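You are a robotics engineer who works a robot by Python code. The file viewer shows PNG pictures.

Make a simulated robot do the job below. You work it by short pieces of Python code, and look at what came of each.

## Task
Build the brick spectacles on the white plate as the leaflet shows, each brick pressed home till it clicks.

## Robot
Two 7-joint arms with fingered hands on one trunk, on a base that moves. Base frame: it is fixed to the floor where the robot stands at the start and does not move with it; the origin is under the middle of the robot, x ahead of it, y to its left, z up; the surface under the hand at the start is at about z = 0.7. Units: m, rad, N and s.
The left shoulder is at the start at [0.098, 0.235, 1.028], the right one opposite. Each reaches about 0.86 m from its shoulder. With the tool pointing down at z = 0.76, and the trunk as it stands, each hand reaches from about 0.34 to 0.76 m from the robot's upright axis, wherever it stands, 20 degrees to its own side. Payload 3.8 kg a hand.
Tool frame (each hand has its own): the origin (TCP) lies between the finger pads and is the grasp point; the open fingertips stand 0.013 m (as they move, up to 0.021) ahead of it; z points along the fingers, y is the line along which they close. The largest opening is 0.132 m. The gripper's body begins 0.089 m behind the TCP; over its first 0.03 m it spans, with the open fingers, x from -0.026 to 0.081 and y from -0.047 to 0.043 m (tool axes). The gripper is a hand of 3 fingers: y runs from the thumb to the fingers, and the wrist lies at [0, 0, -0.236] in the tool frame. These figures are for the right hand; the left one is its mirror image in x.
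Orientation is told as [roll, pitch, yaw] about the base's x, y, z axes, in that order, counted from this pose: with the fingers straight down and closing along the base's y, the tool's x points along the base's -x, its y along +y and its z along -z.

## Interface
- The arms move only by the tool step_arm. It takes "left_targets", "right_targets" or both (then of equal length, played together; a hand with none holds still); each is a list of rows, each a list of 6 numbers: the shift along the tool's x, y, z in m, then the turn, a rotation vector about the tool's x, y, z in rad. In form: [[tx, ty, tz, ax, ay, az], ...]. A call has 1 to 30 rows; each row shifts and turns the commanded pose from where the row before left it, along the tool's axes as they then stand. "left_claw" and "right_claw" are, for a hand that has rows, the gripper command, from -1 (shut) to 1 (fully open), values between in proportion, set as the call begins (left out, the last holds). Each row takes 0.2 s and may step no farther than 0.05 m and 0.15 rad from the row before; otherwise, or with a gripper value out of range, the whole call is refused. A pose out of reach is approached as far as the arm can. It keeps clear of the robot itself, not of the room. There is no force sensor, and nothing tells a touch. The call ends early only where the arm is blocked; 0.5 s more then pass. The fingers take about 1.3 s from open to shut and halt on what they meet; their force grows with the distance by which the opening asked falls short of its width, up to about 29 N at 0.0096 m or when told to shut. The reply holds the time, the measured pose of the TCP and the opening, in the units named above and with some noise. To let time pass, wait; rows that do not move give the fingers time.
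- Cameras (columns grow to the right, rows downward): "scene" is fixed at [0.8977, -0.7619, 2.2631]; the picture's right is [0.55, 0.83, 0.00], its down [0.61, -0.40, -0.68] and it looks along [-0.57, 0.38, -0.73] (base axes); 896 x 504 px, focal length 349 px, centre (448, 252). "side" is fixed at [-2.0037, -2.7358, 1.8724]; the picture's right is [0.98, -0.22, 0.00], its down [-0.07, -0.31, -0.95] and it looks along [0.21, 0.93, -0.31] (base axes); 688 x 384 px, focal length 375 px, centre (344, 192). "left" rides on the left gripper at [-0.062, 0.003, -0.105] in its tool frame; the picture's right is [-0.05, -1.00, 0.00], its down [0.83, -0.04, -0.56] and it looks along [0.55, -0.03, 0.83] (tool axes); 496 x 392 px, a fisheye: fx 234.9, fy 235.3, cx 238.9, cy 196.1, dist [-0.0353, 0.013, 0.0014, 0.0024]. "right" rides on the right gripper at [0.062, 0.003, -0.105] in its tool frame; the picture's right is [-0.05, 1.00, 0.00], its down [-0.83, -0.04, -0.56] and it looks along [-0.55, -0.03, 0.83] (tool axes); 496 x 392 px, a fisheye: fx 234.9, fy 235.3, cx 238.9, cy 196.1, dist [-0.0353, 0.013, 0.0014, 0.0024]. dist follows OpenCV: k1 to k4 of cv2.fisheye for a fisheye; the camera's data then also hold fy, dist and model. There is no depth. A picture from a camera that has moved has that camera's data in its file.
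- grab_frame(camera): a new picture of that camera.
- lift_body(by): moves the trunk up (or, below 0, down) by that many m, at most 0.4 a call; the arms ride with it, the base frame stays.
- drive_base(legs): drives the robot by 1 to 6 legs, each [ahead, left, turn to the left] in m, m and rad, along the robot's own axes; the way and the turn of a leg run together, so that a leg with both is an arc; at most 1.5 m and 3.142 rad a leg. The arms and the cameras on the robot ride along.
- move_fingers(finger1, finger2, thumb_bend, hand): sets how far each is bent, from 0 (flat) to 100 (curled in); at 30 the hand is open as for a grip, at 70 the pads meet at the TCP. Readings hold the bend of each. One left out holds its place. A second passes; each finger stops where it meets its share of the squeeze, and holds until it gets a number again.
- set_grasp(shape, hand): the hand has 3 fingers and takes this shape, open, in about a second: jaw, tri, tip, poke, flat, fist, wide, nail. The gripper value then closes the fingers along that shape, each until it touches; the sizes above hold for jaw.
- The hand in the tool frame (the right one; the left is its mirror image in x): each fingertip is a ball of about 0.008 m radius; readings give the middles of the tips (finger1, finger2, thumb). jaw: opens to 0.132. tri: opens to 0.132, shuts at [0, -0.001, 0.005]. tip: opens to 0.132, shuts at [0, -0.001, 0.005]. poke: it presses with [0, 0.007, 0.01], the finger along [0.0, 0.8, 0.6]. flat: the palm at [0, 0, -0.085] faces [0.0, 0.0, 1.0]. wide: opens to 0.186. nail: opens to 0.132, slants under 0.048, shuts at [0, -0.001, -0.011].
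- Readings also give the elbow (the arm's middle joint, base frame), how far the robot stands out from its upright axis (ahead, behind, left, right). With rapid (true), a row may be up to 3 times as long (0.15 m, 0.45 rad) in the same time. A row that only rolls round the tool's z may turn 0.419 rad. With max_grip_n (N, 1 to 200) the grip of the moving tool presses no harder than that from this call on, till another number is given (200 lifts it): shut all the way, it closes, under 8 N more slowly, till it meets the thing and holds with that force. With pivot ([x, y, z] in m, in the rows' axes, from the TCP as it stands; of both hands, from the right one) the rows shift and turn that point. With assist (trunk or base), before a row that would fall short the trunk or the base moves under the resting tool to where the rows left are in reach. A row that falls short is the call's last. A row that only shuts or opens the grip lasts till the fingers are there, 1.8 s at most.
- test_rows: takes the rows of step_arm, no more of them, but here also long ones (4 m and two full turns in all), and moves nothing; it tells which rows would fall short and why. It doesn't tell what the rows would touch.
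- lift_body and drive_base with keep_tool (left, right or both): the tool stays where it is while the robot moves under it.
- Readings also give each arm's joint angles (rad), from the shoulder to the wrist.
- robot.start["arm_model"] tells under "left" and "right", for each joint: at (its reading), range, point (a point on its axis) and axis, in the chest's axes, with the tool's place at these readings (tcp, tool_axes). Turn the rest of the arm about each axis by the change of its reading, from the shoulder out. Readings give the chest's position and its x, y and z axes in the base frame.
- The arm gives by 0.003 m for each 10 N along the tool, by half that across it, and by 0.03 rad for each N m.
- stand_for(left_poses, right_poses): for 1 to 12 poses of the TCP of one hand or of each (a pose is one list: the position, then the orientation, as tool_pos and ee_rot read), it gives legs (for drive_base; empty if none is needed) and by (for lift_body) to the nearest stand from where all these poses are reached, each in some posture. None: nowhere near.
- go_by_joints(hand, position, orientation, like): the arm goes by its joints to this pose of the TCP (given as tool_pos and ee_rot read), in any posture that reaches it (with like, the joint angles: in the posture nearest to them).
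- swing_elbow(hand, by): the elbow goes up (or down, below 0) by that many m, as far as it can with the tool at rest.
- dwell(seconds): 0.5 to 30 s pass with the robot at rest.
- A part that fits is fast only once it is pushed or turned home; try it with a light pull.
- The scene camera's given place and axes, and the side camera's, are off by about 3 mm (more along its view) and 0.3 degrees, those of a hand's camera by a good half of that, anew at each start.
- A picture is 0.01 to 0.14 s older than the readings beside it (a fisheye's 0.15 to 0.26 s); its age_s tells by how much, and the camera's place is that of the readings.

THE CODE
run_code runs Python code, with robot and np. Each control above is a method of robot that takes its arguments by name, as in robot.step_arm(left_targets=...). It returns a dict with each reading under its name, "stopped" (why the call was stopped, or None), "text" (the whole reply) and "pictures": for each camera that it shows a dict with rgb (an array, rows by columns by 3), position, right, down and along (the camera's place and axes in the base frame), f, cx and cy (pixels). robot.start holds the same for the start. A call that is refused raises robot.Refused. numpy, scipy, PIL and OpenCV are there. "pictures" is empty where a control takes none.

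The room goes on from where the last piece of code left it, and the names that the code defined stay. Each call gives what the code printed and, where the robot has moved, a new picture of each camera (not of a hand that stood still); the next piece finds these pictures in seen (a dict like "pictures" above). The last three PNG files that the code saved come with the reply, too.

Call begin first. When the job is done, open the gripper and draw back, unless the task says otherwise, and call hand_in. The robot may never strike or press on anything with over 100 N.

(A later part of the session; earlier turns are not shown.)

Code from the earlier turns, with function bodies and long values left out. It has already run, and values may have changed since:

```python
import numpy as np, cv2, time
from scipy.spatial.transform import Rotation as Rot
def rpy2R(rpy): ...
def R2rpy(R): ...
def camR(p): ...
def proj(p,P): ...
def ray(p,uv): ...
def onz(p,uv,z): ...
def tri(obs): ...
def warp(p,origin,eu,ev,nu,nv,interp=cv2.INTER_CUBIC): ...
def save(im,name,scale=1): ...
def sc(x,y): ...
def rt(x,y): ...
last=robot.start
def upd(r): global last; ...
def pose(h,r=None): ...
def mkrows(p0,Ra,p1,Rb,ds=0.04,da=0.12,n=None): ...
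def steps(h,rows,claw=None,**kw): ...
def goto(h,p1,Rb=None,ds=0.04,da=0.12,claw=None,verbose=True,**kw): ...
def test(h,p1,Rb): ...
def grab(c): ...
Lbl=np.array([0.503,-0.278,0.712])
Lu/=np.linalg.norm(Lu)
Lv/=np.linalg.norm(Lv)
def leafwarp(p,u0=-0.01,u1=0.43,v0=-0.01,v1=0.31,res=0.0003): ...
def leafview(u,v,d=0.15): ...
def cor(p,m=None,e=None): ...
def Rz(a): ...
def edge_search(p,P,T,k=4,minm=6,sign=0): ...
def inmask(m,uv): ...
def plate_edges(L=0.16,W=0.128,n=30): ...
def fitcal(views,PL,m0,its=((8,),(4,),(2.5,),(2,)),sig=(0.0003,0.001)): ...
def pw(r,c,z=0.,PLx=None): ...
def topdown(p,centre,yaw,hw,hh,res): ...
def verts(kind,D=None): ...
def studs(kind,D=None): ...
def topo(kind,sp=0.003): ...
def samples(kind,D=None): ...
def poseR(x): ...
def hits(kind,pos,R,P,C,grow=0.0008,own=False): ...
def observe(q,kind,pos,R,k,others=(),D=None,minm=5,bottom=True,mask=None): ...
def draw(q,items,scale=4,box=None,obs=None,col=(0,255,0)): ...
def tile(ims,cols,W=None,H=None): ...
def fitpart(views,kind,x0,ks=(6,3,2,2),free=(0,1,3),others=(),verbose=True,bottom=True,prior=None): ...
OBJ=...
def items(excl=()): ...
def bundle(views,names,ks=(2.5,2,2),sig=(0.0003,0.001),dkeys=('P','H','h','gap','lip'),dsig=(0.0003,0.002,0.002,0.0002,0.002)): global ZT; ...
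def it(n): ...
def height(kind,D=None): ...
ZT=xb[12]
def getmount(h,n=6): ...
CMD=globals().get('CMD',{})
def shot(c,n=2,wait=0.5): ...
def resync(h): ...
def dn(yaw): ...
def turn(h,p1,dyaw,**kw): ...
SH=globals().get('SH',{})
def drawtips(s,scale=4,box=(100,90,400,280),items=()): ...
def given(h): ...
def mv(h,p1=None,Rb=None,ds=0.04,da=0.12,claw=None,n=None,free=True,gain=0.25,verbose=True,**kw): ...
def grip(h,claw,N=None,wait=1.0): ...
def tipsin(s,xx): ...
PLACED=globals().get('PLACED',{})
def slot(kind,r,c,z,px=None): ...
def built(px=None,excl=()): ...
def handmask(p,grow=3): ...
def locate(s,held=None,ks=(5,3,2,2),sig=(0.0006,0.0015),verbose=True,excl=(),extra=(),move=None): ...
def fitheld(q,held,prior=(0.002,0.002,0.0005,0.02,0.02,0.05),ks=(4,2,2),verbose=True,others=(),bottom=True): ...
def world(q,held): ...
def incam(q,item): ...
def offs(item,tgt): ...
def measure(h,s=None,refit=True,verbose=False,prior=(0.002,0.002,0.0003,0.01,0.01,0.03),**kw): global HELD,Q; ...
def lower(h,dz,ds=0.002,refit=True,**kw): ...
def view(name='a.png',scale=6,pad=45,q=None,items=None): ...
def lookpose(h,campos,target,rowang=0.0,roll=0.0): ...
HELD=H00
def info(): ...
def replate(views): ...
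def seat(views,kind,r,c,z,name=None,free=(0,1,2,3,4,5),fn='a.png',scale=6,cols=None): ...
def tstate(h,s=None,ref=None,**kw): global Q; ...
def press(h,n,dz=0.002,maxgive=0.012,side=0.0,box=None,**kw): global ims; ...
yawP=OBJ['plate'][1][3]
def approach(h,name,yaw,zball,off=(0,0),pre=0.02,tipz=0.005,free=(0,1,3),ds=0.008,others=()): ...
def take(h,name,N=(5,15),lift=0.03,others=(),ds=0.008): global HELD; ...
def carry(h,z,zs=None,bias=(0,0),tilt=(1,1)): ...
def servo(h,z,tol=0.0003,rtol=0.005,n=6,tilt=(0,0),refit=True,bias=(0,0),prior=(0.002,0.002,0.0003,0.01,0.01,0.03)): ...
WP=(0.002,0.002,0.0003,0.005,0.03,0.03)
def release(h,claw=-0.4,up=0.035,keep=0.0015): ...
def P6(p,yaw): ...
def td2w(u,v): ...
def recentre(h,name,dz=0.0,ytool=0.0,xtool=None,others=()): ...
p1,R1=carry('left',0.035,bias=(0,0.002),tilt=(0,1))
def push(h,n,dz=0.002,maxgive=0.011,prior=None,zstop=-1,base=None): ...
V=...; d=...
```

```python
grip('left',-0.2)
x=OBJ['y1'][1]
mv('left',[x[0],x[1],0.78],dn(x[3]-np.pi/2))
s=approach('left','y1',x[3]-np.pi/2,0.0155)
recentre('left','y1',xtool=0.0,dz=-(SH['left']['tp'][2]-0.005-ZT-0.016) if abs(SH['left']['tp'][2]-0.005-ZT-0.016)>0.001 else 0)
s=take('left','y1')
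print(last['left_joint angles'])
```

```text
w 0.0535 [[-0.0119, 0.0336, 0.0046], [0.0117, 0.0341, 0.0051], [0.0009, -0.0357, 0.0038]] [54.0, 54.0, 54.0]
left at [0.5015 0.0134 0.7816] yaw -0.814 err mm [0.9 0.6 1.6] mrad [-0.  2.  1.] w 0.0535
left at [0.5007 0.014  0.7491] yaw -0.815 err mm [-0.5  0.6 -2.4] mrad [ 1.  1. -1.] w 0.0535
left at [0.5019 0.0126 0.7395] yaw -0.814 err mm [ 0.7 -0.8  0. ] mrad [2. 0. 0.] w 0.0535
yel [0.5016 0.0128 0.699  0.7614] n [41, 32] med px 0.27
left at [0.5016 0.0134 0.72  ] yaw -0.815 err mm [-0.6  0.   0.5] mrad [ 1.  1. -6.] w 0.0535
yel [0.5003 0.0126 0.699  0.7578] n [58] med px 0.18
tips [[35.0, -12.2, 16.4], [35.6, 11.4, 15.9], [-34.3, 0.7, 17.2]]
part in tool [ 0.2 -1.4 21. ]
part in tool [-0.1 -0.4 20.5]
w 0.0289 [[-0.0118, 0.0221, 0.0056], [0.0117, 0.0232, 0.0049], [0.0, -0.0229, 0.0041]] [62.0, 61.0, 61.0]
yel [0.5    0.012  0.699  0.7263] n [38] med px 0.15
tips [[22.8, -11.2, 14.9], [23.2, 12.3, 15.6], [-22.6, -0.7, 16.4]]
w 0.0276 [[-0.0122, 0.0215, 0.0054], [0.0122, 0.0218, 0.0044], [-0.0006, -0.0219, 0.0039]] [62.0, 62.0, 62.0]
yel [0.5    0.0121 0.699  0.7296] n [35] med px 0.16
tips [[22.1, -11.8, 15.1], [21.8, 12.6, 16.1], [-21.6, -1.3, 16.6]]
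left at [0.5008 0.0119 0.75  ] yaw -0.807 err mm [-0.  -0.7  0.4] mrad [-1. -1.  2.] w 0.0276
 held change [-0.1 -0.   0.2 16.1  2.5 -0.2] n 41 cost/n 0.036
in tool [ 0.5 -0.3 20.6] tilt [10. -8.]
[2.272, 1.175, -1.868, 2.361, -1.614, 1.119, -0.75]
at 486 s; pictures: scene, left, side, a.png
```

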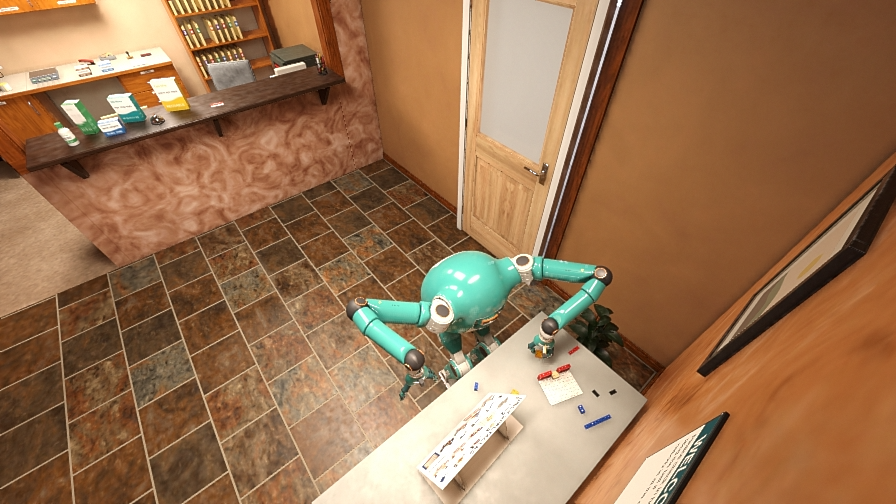

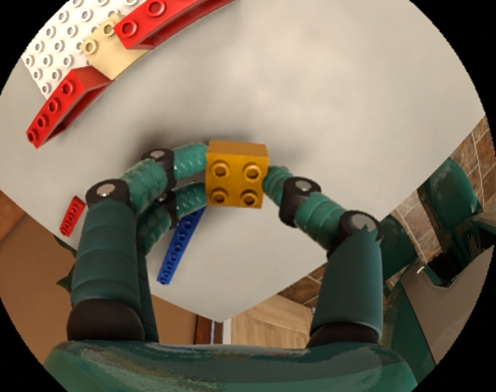

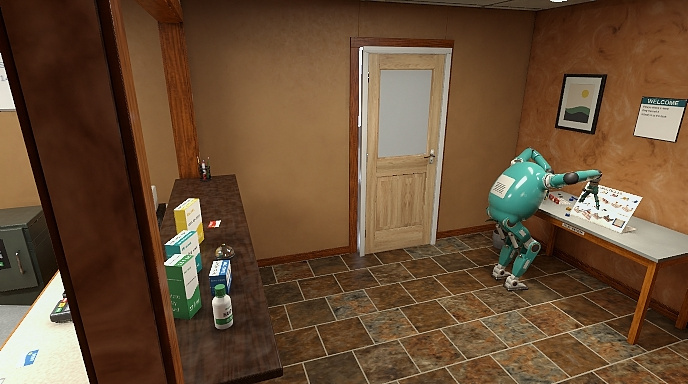

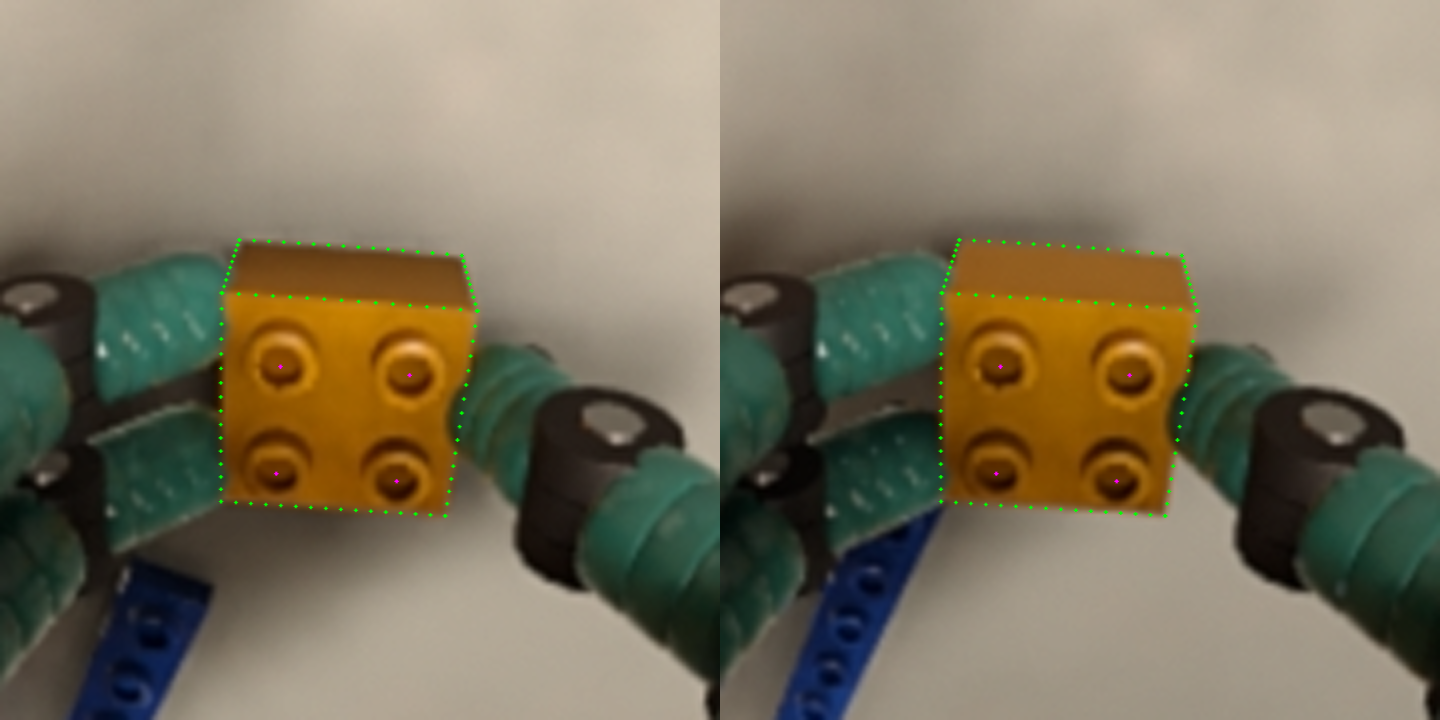

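```python
yawP=OBJ['plate'][1][3]
TG=slot('yel',6.5,0.5,0)
BP=(0.002,0.002,0.0003,0.004,0.004,0.03)
p1,R1=carry('left',0.025,zs=yawP,tilt=(0,0)); print(p1,R2rpy(R1))
mv('left',np.r_[CMD['left'][0][:2],0.80])
mv('left',np.r_[p1[:2],0.80],R1); mv('left',p1,R1,ds=0.02)
servo('left',0.014,n=1,prior=BP,tol=0.0006)
servo('left',0.007,n=5,prior=BP,tol=0.0004)
view()
```

```text
[0.71860812 0.05098518 0.7511654 ] [ 0.          0.         -0.22377581]
left at [0.4983 0.0128 0.7998] yaw -0.807 err mm [-2.5  0.2 -0.2] mrad [ 1. -1.  3.] w 0.0276
left at [0.7198 0.0514 0.8027] yaw -0.226 err mm [1.2 0.4 2.7] mrad [ 3. -5. -2.] w 0.0276
left at [0.7187 0.05   0.7518] yaw -0.226 err mm [ 0.  -1.   0.6] mrad [ 4. -4. -2.] w 0.0276
  off mm [ 0.53 -1.   25.68] mrad [ 3. 10.  1.] | tool-cmd [ 0.3 -1.   0.6] e [ 0.7 -0.4  0.1  0.3 -0.  -0.1] w 0.0276
  off mm [-0.1   0.87 14.26] mrad [ 2. 10.  0.] | tool-cmd [ 0.4 -0.2  0.9] e [ 0.4 -0.3 -0.2  0.6 -0.3  1.9] w 0.0276
  off mm [-0.06  0.91 14.39] mrad [ 2. 10. -0.] | tool-cmd [ 0.4 -0.2  1.1] e [ 0.5 -0.4 -0.1  0.5 -0.2  1.9] w 0.0276
  off mm [-0.15  0.76  5.99] mrad [2. 9. 3.] | tool-cmd [0.6 0.8 0.1] e [0.4 0.1 0.7 0.9 0.7 0.7] w 0.0275
  off mm [ 0.44 -0.7   6.88] mrad [ 1. 11.  6.] | tool-cmd [ 0.9 -0.1  0.3] e [0.6 1.2 0.2 1.1 0.1 0.4] w 0.0275
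  off mm [-0.51 -0.37  6.89] mrad [2. 9. 0.] | tool-cmd [ 0.3 -0.2  0.3] e [-0.1  0.1  0.2  0.6  0.3 -0.3] w 0.0275
  off mm [ 0.41 -0.68  6.82] mrad [2. 9. 1.] | tool-cmd [ 0.7 -0.8  0.2] e [1.5 0.5 0.3 0.7 0.  0.7] w 0.0275
  off mm [0.61 0.28 6.76] mrad [2. 9. 3.] | tool-cmd [ 1.4 -0.5  0.1] e [ 0.8  0.1 -0.6  0.6 -0.8  0.1] w 0.0275
at 498 s; pictures: scene, left, side, a.png
```

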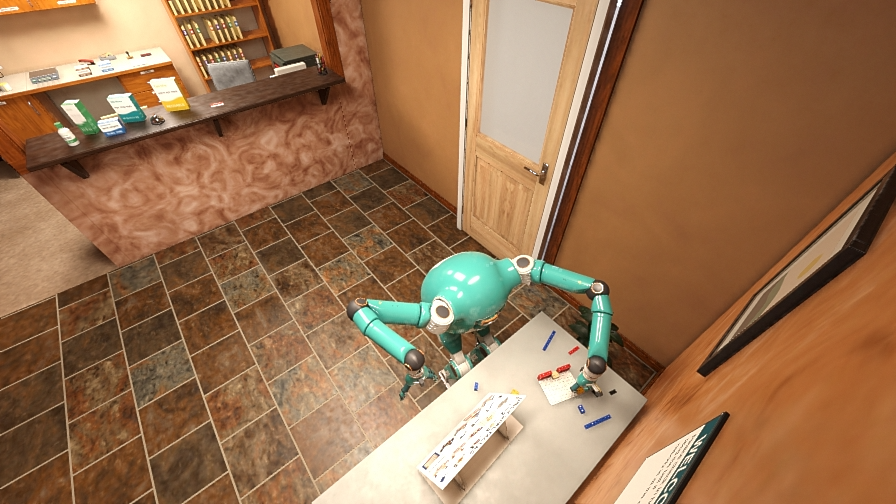

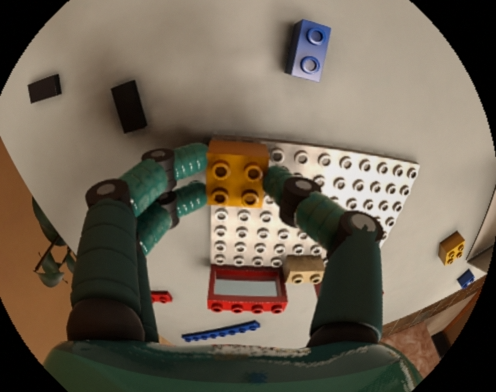

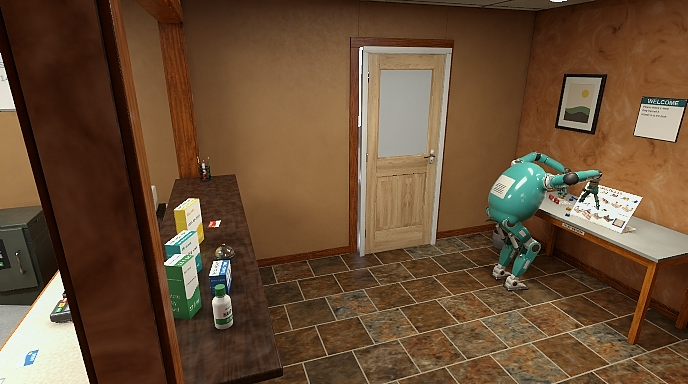

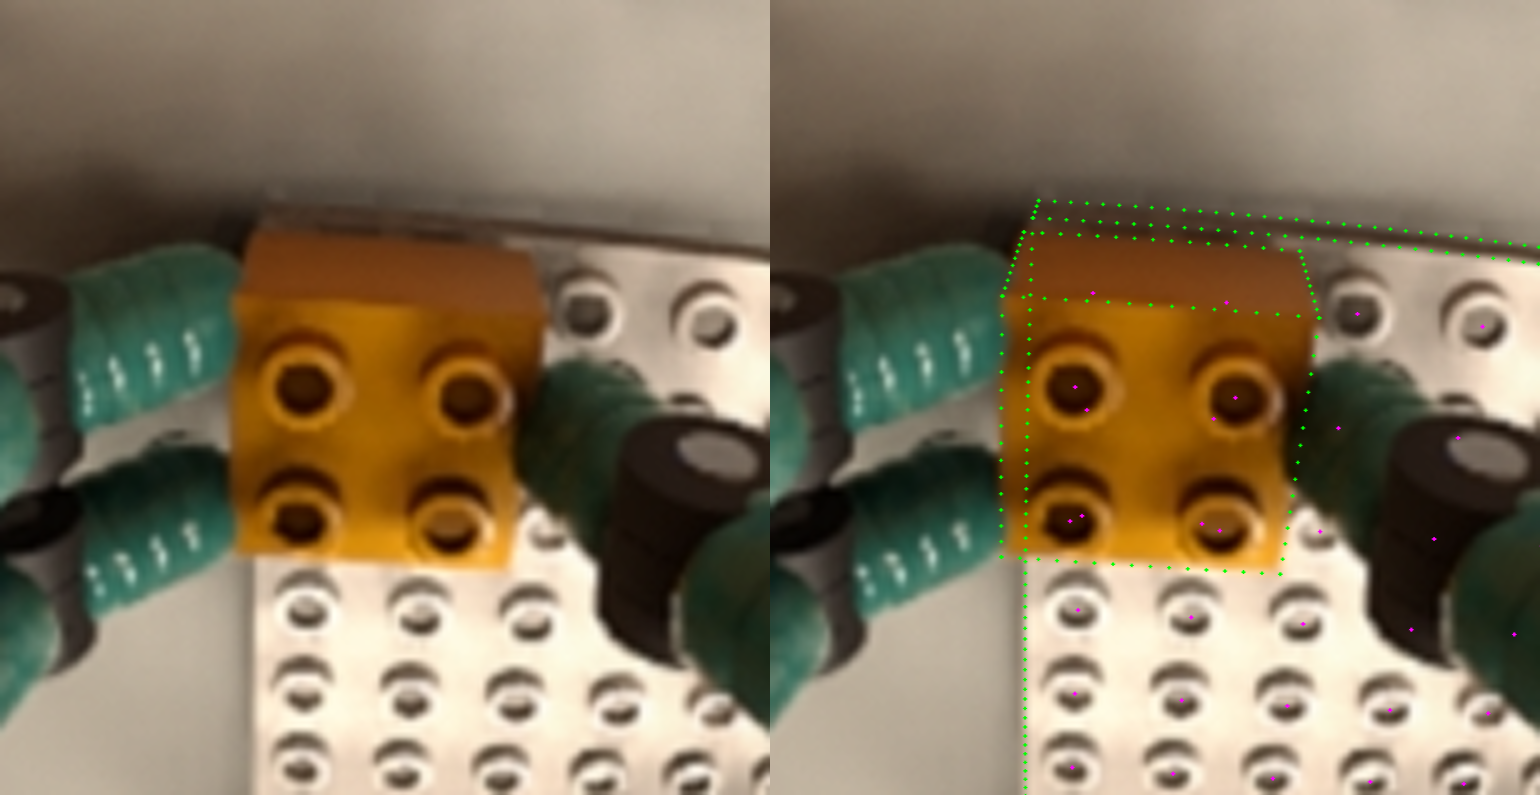

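```python
def servo(h,z,tol=0.0004,rtol=0.006,n=6,tilt=(0,0),refit=True,bias=(0,0),prior=(0.002,0.002,0.0003,0.01,0.01,0.03)):
    d,rv=measure(h,refit=refit,prior=prior); k=0
    for i in range(n):
        e=d-[bias[0],bias[1],z]
        if np.abs(e[:2]).max()<tol and abs(e[2])<0.001 and abs(rv[2])<rtol: break
        if np.abs(e[:2]).max()>0.0015: g=1.0
        else: k+=1; g=max(0.45,0.8/k**0.7)
        w=-TG[2]@(rv*[tilt[0]*(abs(rv[0])>0.008),tilt[1]*(abs(rv[1])>0.008),1.0 if abs(rv[2])>rtol*0.7 else 0])*g; dR=Rot.from_rotvec(w).as_matrix()
        p,R=CMD[h]; arm=world(Q,HELD)[1]-Q['tp']
        s=mv(h,p-TG[2]@(e*[g,g,1.0 if abs(e[2])>0.0012 else g])-(dR@arm-arm),dR@R,ds=0.008,free=False,verbose=False)
        d,rv=measure(h,s,refit=refit,prior=prior)
    return d,rv
servo('left',0.0058,n=3,prior=BP,tol=0.0005)
grip('left',-1,29,0.5)
PP=(0.002,0.002,0.0007,0.01,0.01,0.03)
d,rv=push('left',12,dz=0.002,maxgive=0.0125,prior=PP,zstop=0.0005)
print(last['left_fingertips'], (Q['tR'].T@(world(Q,HELD)[1]-Q['tp'])*1000).round(1))
view()
```

```text
off mm [0.61 0.3  6.74] mrad [2. 9. 4.] | tool-cmd [ 1.4 -0.5  0.1] e [ 0.8  0.1 -0.7  0.6 -0.8  0.2] w 0.0275
  off mm [-0.65 -0.36  6.56] mrad [ 1.  8. -0.] | tool-cmd [ 0.5 -0.8  0.8] e [0.9 0.9 0.4 1.1 0.4 0.9] w 0.0275
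  off mm [-0.55 -0.44  5.85] mrad [ 3.  7. -1.] | tool-cmd [ 0.2 -1.   0.4] e [ 0.5  0.5 -0.6  0.8 -0.5 -1.9] w 0.0275
  off mm [-0.46  0.7   5.43] mrad [1. 8. 4.] | tool-cmd [ 0.3 -0.1  0.1] e [-0.2 -0.3  0.9  0.6  1.   0.9] w 0.0275
w 0.0278 [[-0.0122, 0.0215, 0.0054], [0.012, 0.0215, 0.0037], [-0.0006, -0.0219, 0.0039]] [63.0, 63.0, 62.0]
  off mm [-1.5   1.04  4.61] mrad [ 2. 12. -0.] | tool-cmd [-0.5  0.3  1.1] e [-0.  -0.   0.4  0.4  0.5 -0.7] w 0.0278
  off mm [-0.83  0.82  2.92] mrad [ 1. 14. -1.] | tool-cmd [ 0.3 -0.   1.5] e [ 0.3 -0.1  0.4  0.4  0.3  1. ] w 0.0278
  off mm [-1.1   0.12  1.91] mrad [-1. 17. -2.] | tool-cmd [ 0.  -0.6  2.6] e [ 1.1 -0.3 -0.6  0.5 -0.6 -1.3] w 0.0278
  off mm [-1.11  0.04  1.6 ] mrad [-2. 21.  3.] | tool-cmd [ 0.2 -0.7  4.2] e [ 1.1 -0.3 -0.5  0.6 -0.6 -1.2] w 0.028
  off mm [-1.18  0.05  1.  ] mrad [-8. 28.  2.] | tool-cmd [ 0.4 -0.6  5.5] e [ 0.2  0.8 -0.   1.8 -0.1  7.6] w 0.0281
  off mm [-0.73  0.01 -0.1 ] mrad [-9. 35. -6.] | tool-cmd [ 0.7 -0.8  6.1] e [-1.5 -1.  -0.5  0.2 -0.1  0.7] w 0.0282
[[-0.0122, 0.0215, 0.0054], [0.012, 0.0215, 0.0037], [0.0003, -0.0206, 0.0031]] [ 1.7 -0.4 20.8]
at 508 s; pictures: scene, left, side, a.png
```

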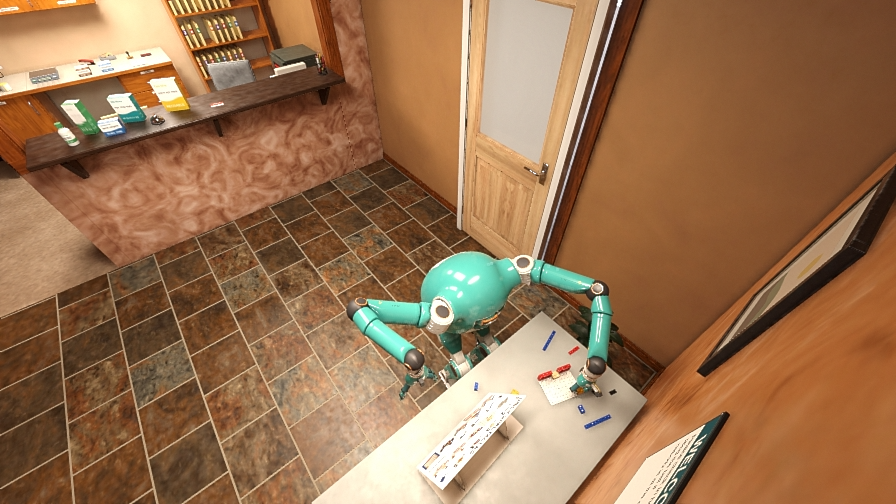

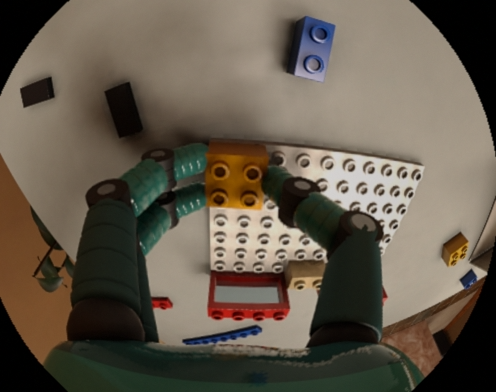

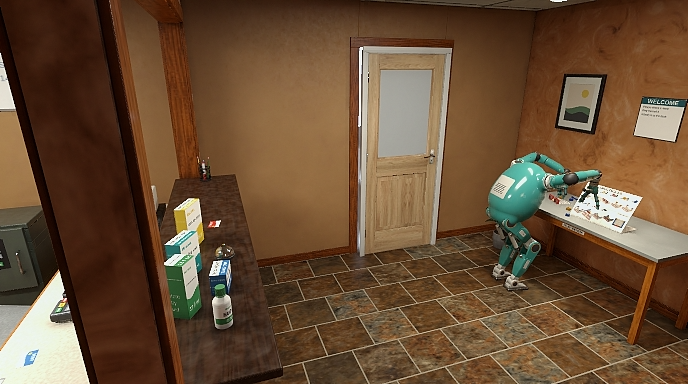

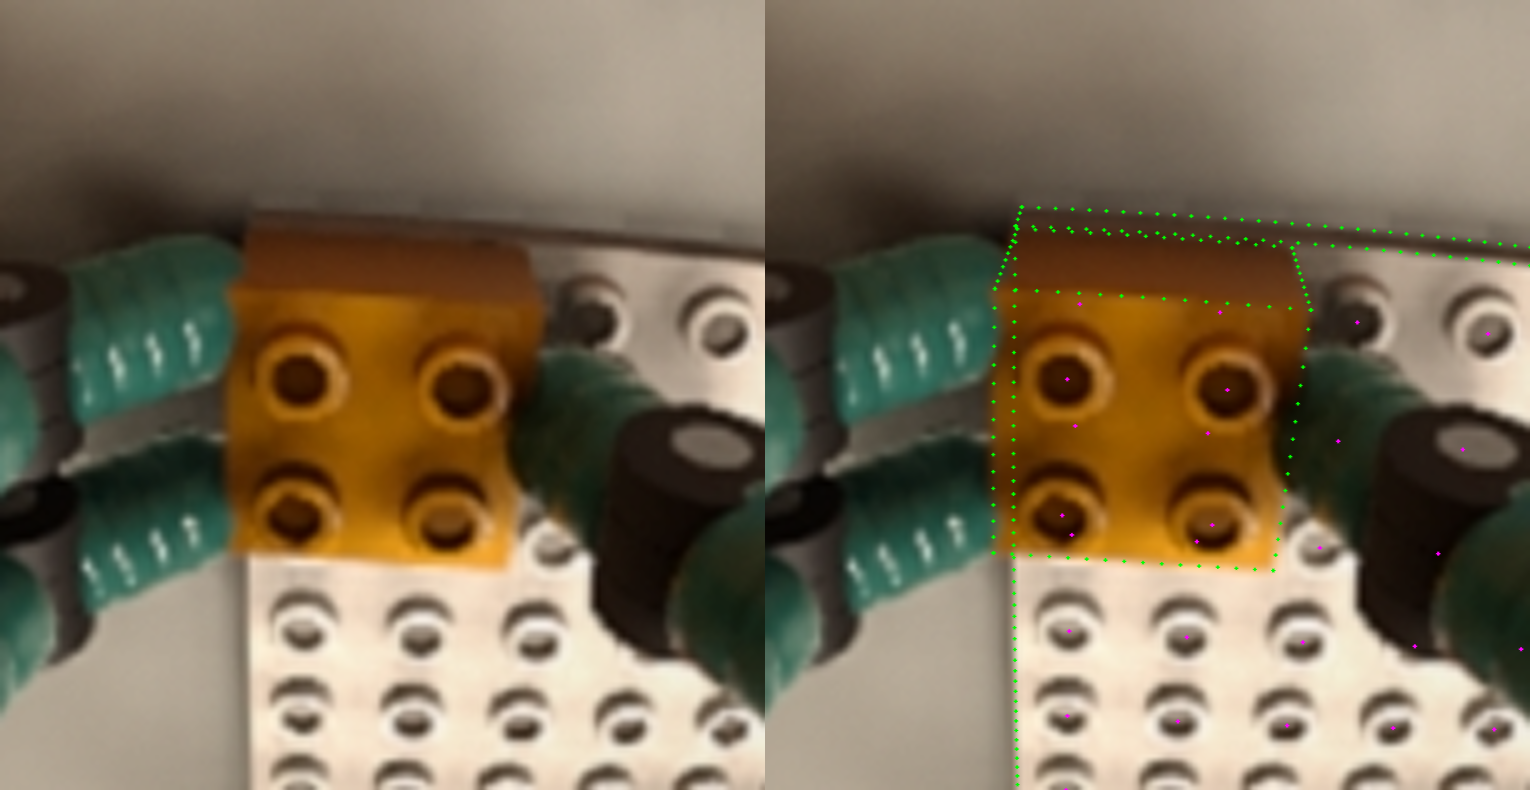

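```python
d,rv=push('left',6,dz=0.002,maxgive=0.011,prior=PP)
print(last['left_fingertips'], (Q['tR'].T@(world(Q,HELD)[1]-Q['tp'])*1000).round(1))
release('left',claw=-0.2,up=0.045)
PLACED['y1']=('yel',6.5,0.5,0); del OBJ['y1']
def inspect(name,views,scale=6,cols=2,claw=0.8):
    global V
    if claw is not None: grip('left',claw,None,0.5)
    k,r,c,z=PLACED[name]; T=slot(k,r,c,z); yp=OBJ['plate'][1][3]; V=[]
    for dx,dy,zz,dyaw in views:
        V.append(mv('left',np.r_[(T[1]+T[2]@[dx,dy,0])[:2],zz],dn(yp+dyaw),verbose=False))
    print(last['left_joint angles'])
    replate(V); return seat(V,k,r,c,z,name=name,scale=scale,cols=cols)
d,rv,qs=inspect('y1',[(0.02,-0.02,0.775,-0.3),(0.0,0.01,0.775,1.0),(-0.02,-0.0,0.775,2.3),(0,-0.03,0.775,-1.2)])
```

```text
off mm [-0.99  0.03 -0.71] mrad [-10.  34.  -0.] | tool-cmd [ 0.5 -0.8  7.3] e [ 0.5 -0.7 -0.6  0.6 -0.5  1.6] w 0.0283
  off mm [-1.44 -0.11 -1.66] mrad [-9. 29.  1.] | tool-cmd [ 0.2 -0.8  8.4] e [ 0.1 -0.3  0.3  0.5  0.2  0.1] w 0.0284
  off mm [-1.56 -0.24 -2.02] mrad [-9. 25.  1.] | tool-cmd [ 0.1 -1.1 10.1] e [ 0.  -0.4  0.3  0.5  0.4  0.2] w 0.0288
  off mm [-1.5  -0.32 -2.12] mrad [-8. 23. -0.] | tool-cmd [ 0.1 -1.2 12. ] e [-0.9 -0.1 -0.3  0.6 -0.2  1.3] w 0.0289
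[[-0.0122, 0.0215, 0.0054], [0.012, 0.0215, 0.0037], [0.0003, -0.0206, 0.0031]] [ 2.1 -0.2 20.7]
w 0.0519 [[-0.0118, 0.0348, 0.0048], [0.0123, 0.0356, 0.0061], [-0.0002, -0.0343, 0.0036]] [54.0, 54.0, 54.0]
left at [0.719  0.051  0.7678] yaw -0.236 err mm [ 0.6 -0.8  0.6] mrad [-3. -2. -5.] w 0.0521
w 0.1185 [[-0.012, 0.0676, 0.0052], [0.0118, 0.0672, 0.0055], [0.0002, -0.0678, 0.0046]] [34.0, 34.0, 34.0]
[2.679, 0.763, -2.56, 1.527, -0.644, 0.836, 3.016]
plate moved mm/mrad [ -1.2  -2.5   0.1 -20.9] scatter [0.5 0.3 0.4 1.4]
y1 seat off mm [ 0.38  0.09 -0.02] mrad [  7. -15.  -2.]
at 531 s; pictures: scene, left, side, a.png
```

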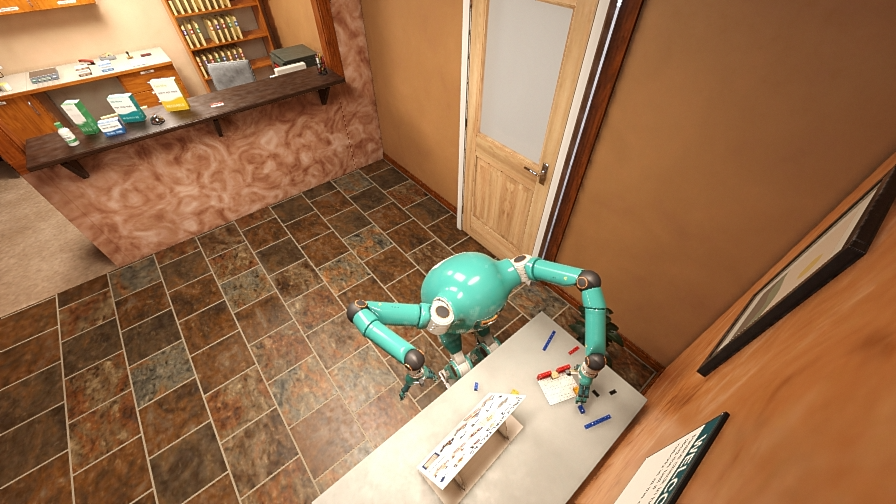

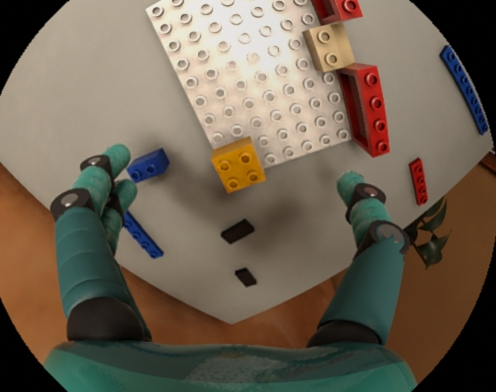

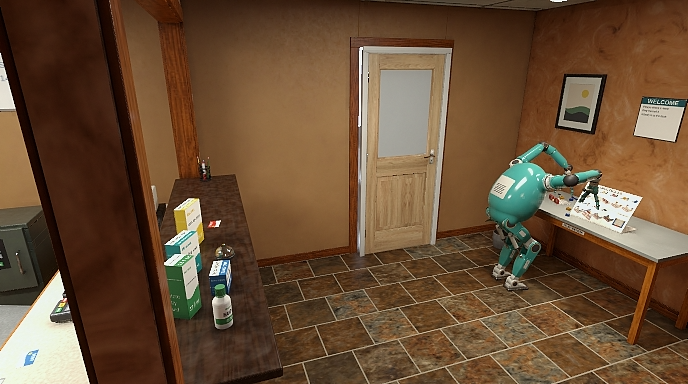

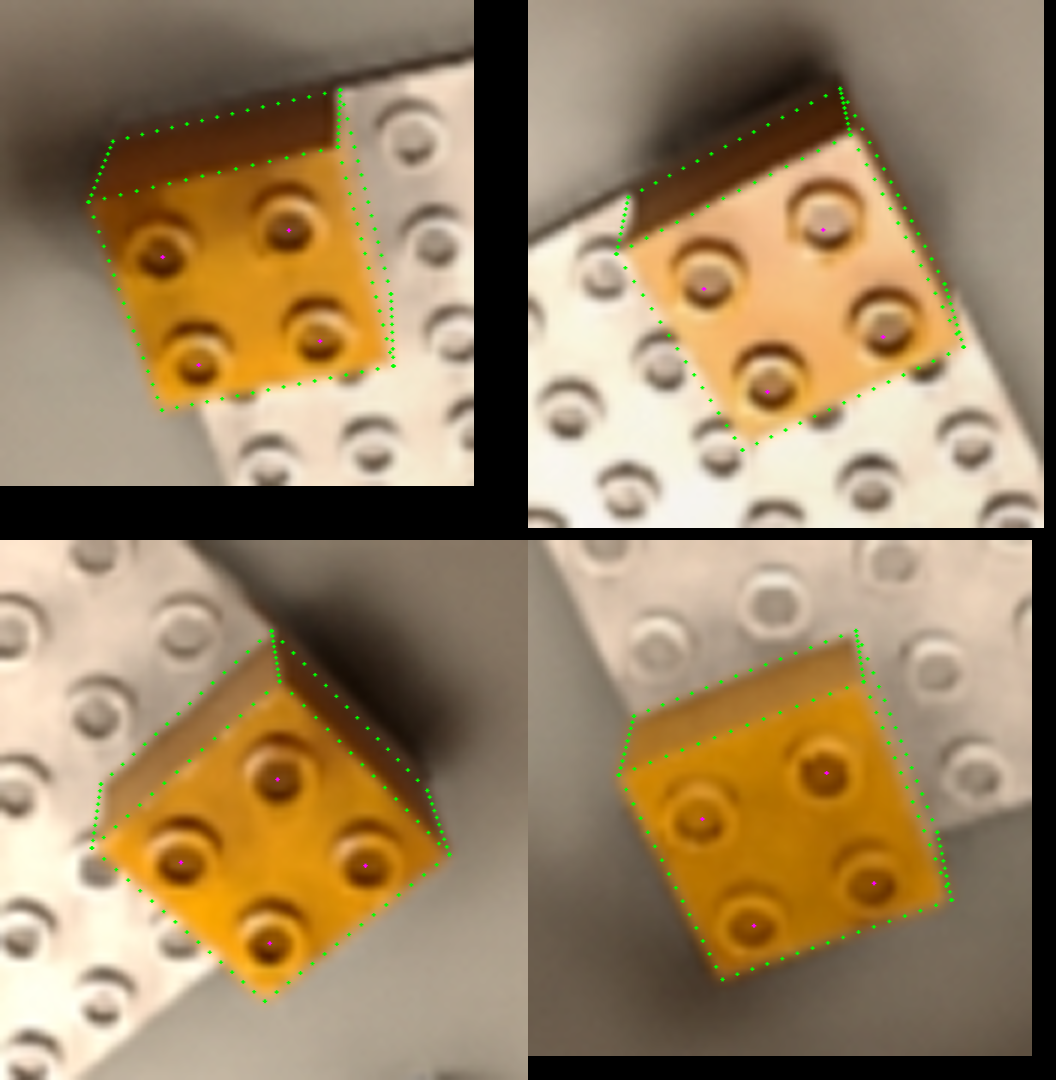

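```python
def wrapto(a,ref): return a+2*np.pi*np.round((ref-a)/(2*np.pi))
def curyaw(h):
    # unwrapped yaw, told by the last joint
    y=R2rpy(CMD[h][1])[2]; return wrapto(y,last[h+'_joint angles'][6]+0.6)
def mvy(h,pos,yaw,**kw):
    dy=yaw-curyaw(h)
    if abs(dy)>2.0:
        p0=CMD[h][0]; k=int(np.ceil(abs(dy)/2.0)); y0=curyaw(h)
        for i in range(1,k): mv(h,p0+(np.array(pos)-p0)*i/k,dn(y0+dy*i/k),verbose=False)
    return mv(h,pos,dn(yaw),**kw)
def inspect(name,views,scale=6,cols=2,claw=0.8):
    global V
    if claw is not None: grip('left',claw,None,0.5)
    k,r,c,z=PLACED[name]; T=slot(k,r,c,z); yp=OBJ['plate'][1][3]; V=[]
    for dx,dy,zz,dyaw in views:
        V.append(mvy('left',np.r_[(T[1]+T[2]@[dx,dy,0])[:2],zz],yp+dyaw,verbose=False))
    print(last['left_joint angles'])
    replate(V); return seat(V,k,r,c,z,name=name,scale=scale,cols=cols)
print(curyaw('left'))
x=OBJ['y2'][1]
mvy('left',[0.66,0.0,0.81],x[3]+np.pi/2); print(last['left_joint angles'],last['left_elbow'])
grip('left',-0.25)
s=mv('left',[x[0],x[1]+0.05,0.79]); print(last['left_joint angles'],last['left_elbow'])
q=cor(s); E=np.array([Lbl+Lu*0.007+Lv*v for v in np.linspace(0,0.297,15)])
im=cv2.resize(q['rgb'],None,fx=3,fy=3,interpolation=cv2.INTER_CUBIC)
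for u in proj(q,E): cv2.circle(im,(int(u[0]*3+1),int(u[1]*3+1)),3,(255,0,0),-1)
save(im,'a.png'); print(E[[0,7,14]])
```

```text
4.626640461418873
left at [0.6533 0.0309 0.8093] yaw 1.52 err mm [-6.7 30.9 -0.7] mrad [  -8.    6. -467.] w 0.1185
[2.487, 1.115, -2.0, 1.799, -1.194, 1.155, 0.963] [0.485, 0.2548, 1.1552]
w 0.0499 [[-0.0116, 0.0321, 0.0046], [0.0124, 0.033, 0.0058], [-0.0001, -0.0341, 0.0032]] [55.0, 55.0, 55.0]
left at [ 0.5205 -0.0807  0.7906] yaw 1.521 err mm [-52.   64.2   0.6] mrad [  -7.    4. -349.] w 0.0503
[2.571, 0.871, -1.957, 2.159, -1.302, 0.998, 1.573] [0.5071, 0.1785, 1.1801]
[[ 0.50414058 -0.28490645  0.712     ]
 [ 0.57742766 -0.27280332  0.84058759]
 [ 0.65071473 -0.26070018  0.96917518]]
at 542 s; pictures: scene, left, side, a.png
```

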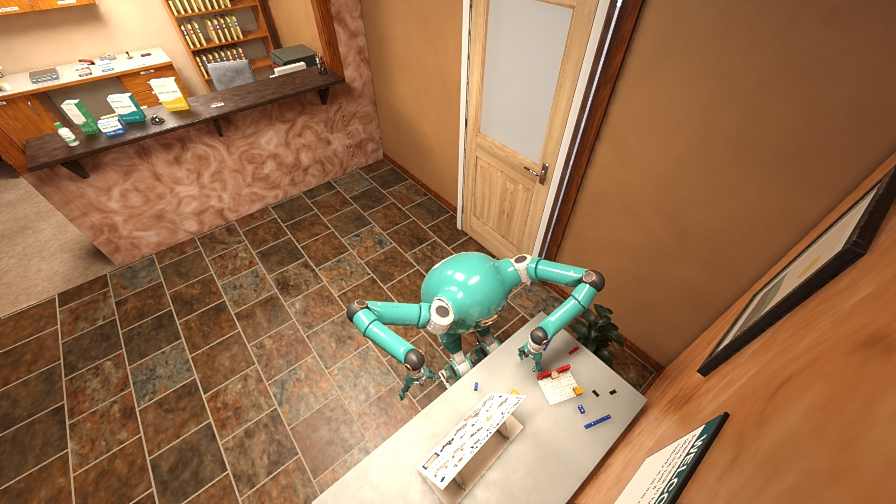

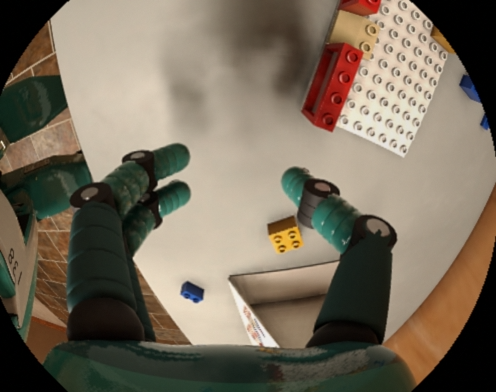

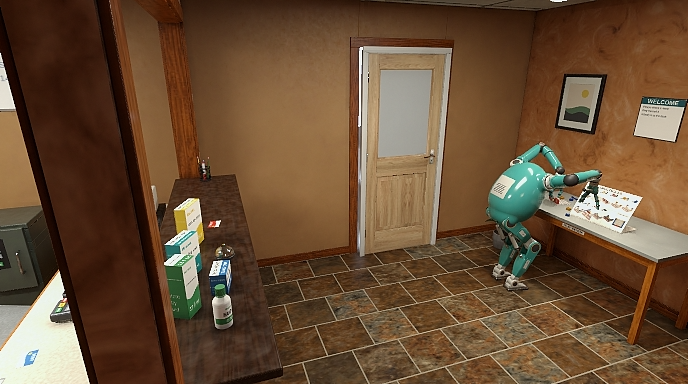

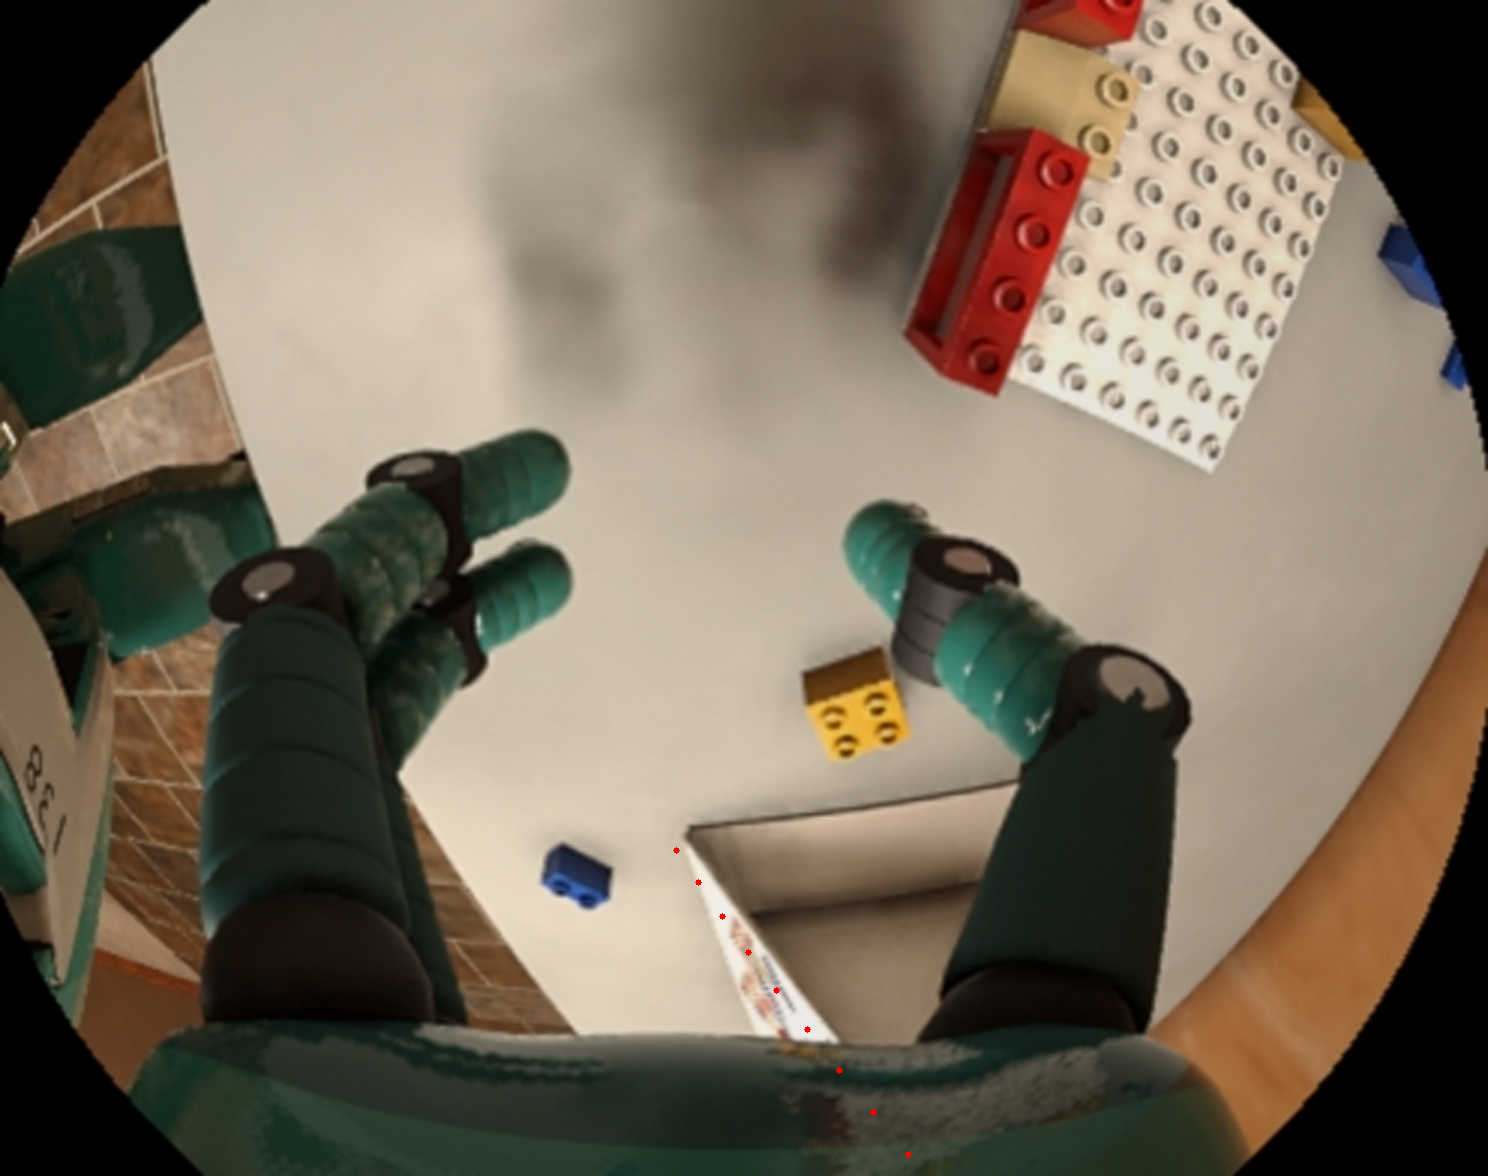

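```python
def mv(h,p1=None,Rb=None,ds=0.04,da=0.12,claw=None,n=None,free=True,gain=0.25,verbose=True,**kw):
    p0,Ra=CMD[h]
    p1=p0.copy() if p1 is None else np.array(p1,float); Rb=Ra if Rb is None else Rb
    r=steps(h,mkrows(p0,Ra,p1,Rb,ds,da,n),claw,**kw)
    CMD[h]=(p1,Rb)
    s=shot(h,n=2); SH[h]=s
    e=s['tp']-p1; er=Rot.from_matrix(s['tR']@Rb.T).as_rotvec()
    bad=np.linalg.norm(er)>0.04 or (np.linalg.norm(e)>0.006 if free else np.hypot(*e[:2])>0.008)
    if r.get('stopped') or bad:
        CMD[h]=(s['tp'],s['tR']); print([l for l in r['text'].split('\n') if not l.startswith(('left_','right_','chest'))],e,er)
        raise RuntimeError('move fell short or was stopped; tracked pose reset')
    if free:
        gp=gain if np.linalg.norm(p1-p0)>0.003 else 0; gr=gain if Rot.from_matrix(Ra.T@Rb).magnitude()>0.03 else 0
        CMD[h]=(p1+gp*e,Rot.from_rotvec(gr*er).as_matrix()@Rb)
    if verbose: print(h,'at',s['tp'].round(4),'yaw',R2rpy(s['tR'])[2].round(3),'err mm',(e*1000).round(1),'mrad',(er*1000).round(0),'w',last[h+'_width'])
    return s
resync('left')
x=fitpart([SH['left']],'yel',x); OBJ['y2'][1]=x
mvy('left',[0.55,-0.12,0.78],x[3]+np.pi/2-0.1); 
mvy('left',[x[0],x[1]+0.04,0.755],x[3]+np.pi/2); print(last['left_joint angles'],last['left_elbow'])
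s=SH['left']
OBJ['b2a']=['b2',np.r_[onz(cor(V[0]) if False else cor(s),proj(cor(s),[0.447,-0.312,0.71]),0.71)[0][:2],ZT,-0.9]]
save(np.hstack([draw(cor(s),[it('y2')],4,(100,100,400,360))]),'a.png')
```

```text
yel [ 0.5736 -0.1956  0.699   0.4203] n [40] med px 0.05
left at [ 0.5493 -0.121   0.7813] yaw 1.889 err mm [-0.7 -1.   1.3] mrad [-2. -1. -2.] w 0.0503
left at [ 0.5708 -0.1567  0.7561] yaw 1.985 err mm [-2.8 -1.1  1.1] mrad [-1.  0. -6.] w 0.0503
[2.505, 0.593, -1.969, 1.801, -1.22, 0.976, 1.93] [0.5298, 0.0932, 1.1488]
at 546 s; pictures: scene, left, side, a.png
```

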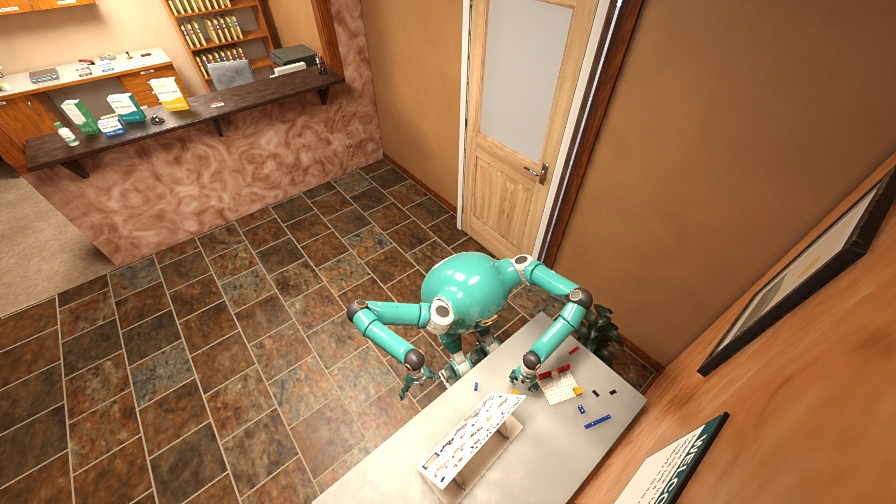

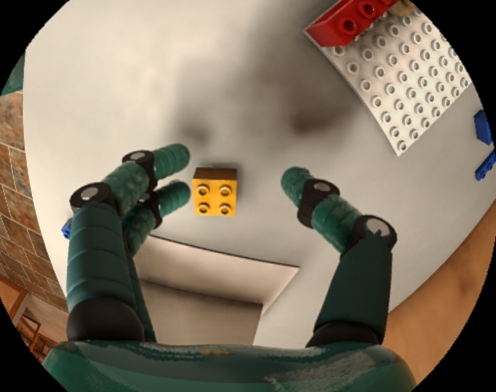

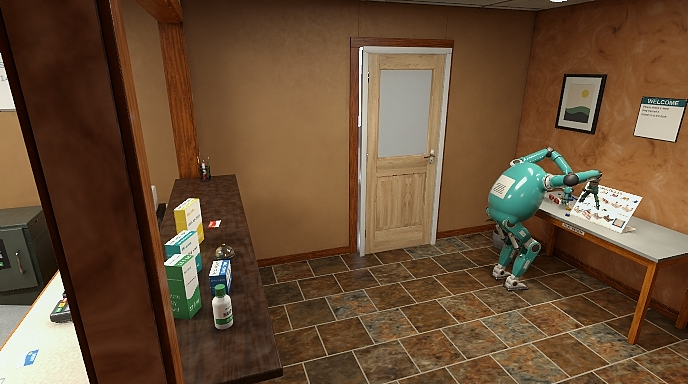

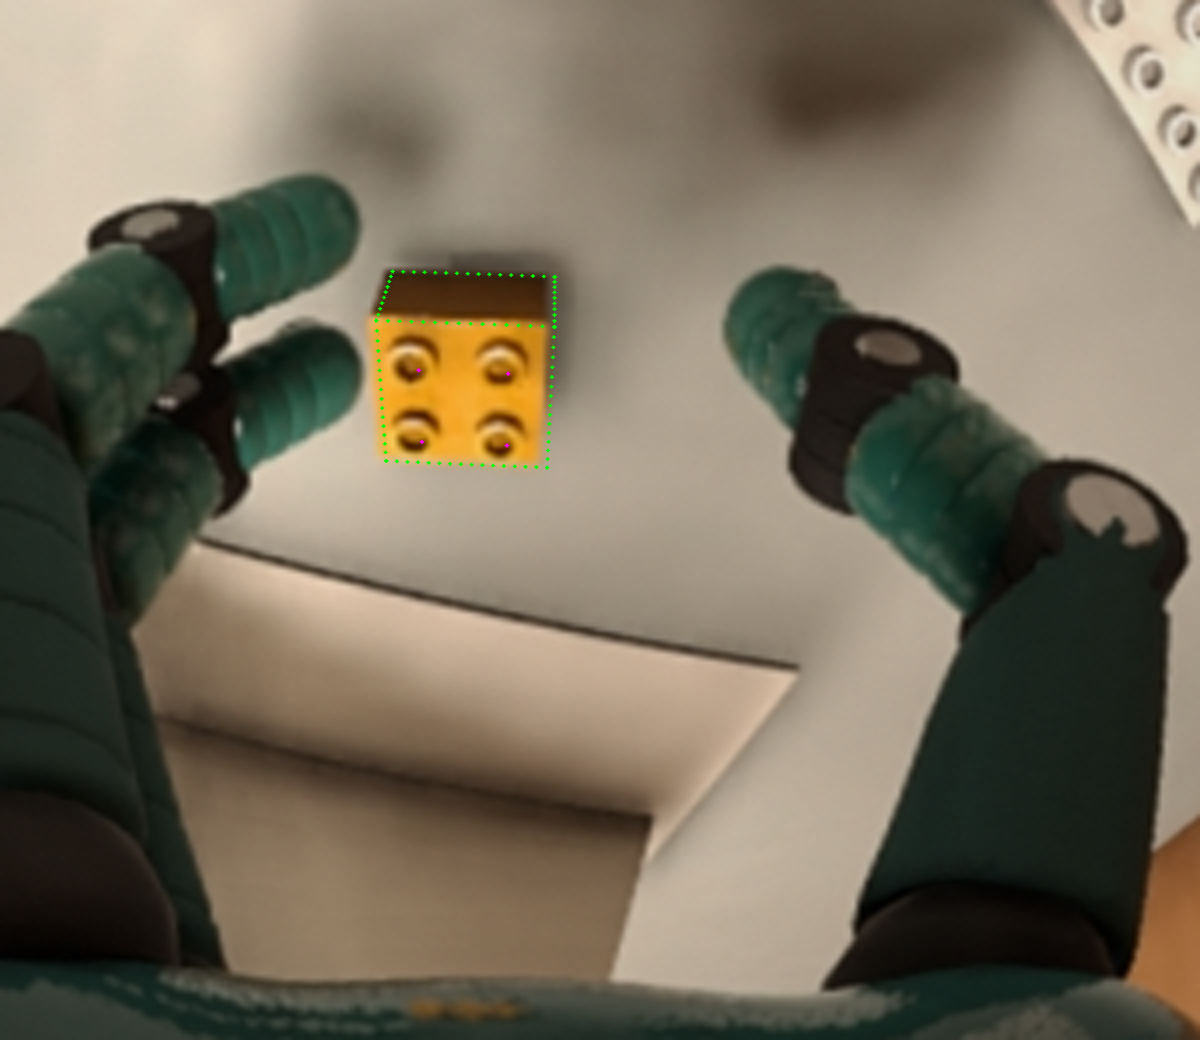

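```python
s=approach('left','y2',x[3]+np.pi/2,0.0155,pre=0.018)
dzz=SH['left']['tp'][2]-0.005-ZT-0.016
recentre('left','y2',xtool=0.0,dz=-dzz if abs(dzz)>0.001 else 0)
s=take('left','y2')
print(last['left_joint angles'])
```

```text
left at [ 0.5709 -0.1965  0.7486] yaw 1.985 err mm [-2.  -0.6 -0.9] mrad [-1. -1. -6.] w 0.0503
left at [ 0.5722 -0.1974  0.7367] yaw 1.986 err mm [-0.6 -1.5 -0.8] mrad [-1. -1. -5.] w 0.0503
yel [ 0.5727 -0.1951  0.699   0.4033] n [54, 29] med px 0.46
left at [ 0.5726 -0.1947  0.7204] yaw 1.977 err mm [0.6 0.8 0.9] mrad [-1. -1.  3.] w 0.0503
yel [ 0.5734 -0.1945  0.699   0.4166] n [49] med px 0.16
tips [[-32.8, 12.0, 16.8], [-34.0, -12.0, 15.6], [33.3, -0.1, 18.3]]
part in tool [ 0.1 -0.8 21.4]
part in tool [-1.1 -0.1 21. ]
part in tool [ 0.9 -0.  21.9]
w 0.0296 [[-0.0125, 0.0226, 0.0054], [0.0117, 0.023, 0.0052], [0.0001, -0.022, 0.0041]] [61.0, 61.0, 61.0]
yel [ 0.5736 -0.1949  0.699   0.4039] n [21] med px 0.19
tips [[-22.9, 12.0, 16.2], [-23.2, -12.2, 16.5], [21.8, -0.6, 17.6]]
w 0.0284 [[-0.0117, 0.0215, 0.0052], [0.012, 0.0218, 0.005], [-0.0004, -0.022, 0.0036]] [62.0, 62.0, 62.0]
yel [ 0.5737 -0.195   0.699   0.3918] n [24] med px 0.14
tips [[-22.0, 11.1, 16.4], [-22.0, -12.6, 16.6], [21.6, 0.4, 18.0]]
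left at [ 0.5726 -0.1946  0.7503] yaw 1.976 err mm [-0.4  0.3  0.6] mrad [-1. -1.  2.] w 0.0284
 held change [-0.1 -0.  -0.3 -1.6  6.2  4.1] n 39 cost/n 0.082
in tool [-0.6 -0.1 21.5] tilt [4. 5.]
[2.478, 0.487, -1.929, 1.688, -1.201, 1.005, 1.927]
at 559 s; pictures: scene, left, side, a.png
```

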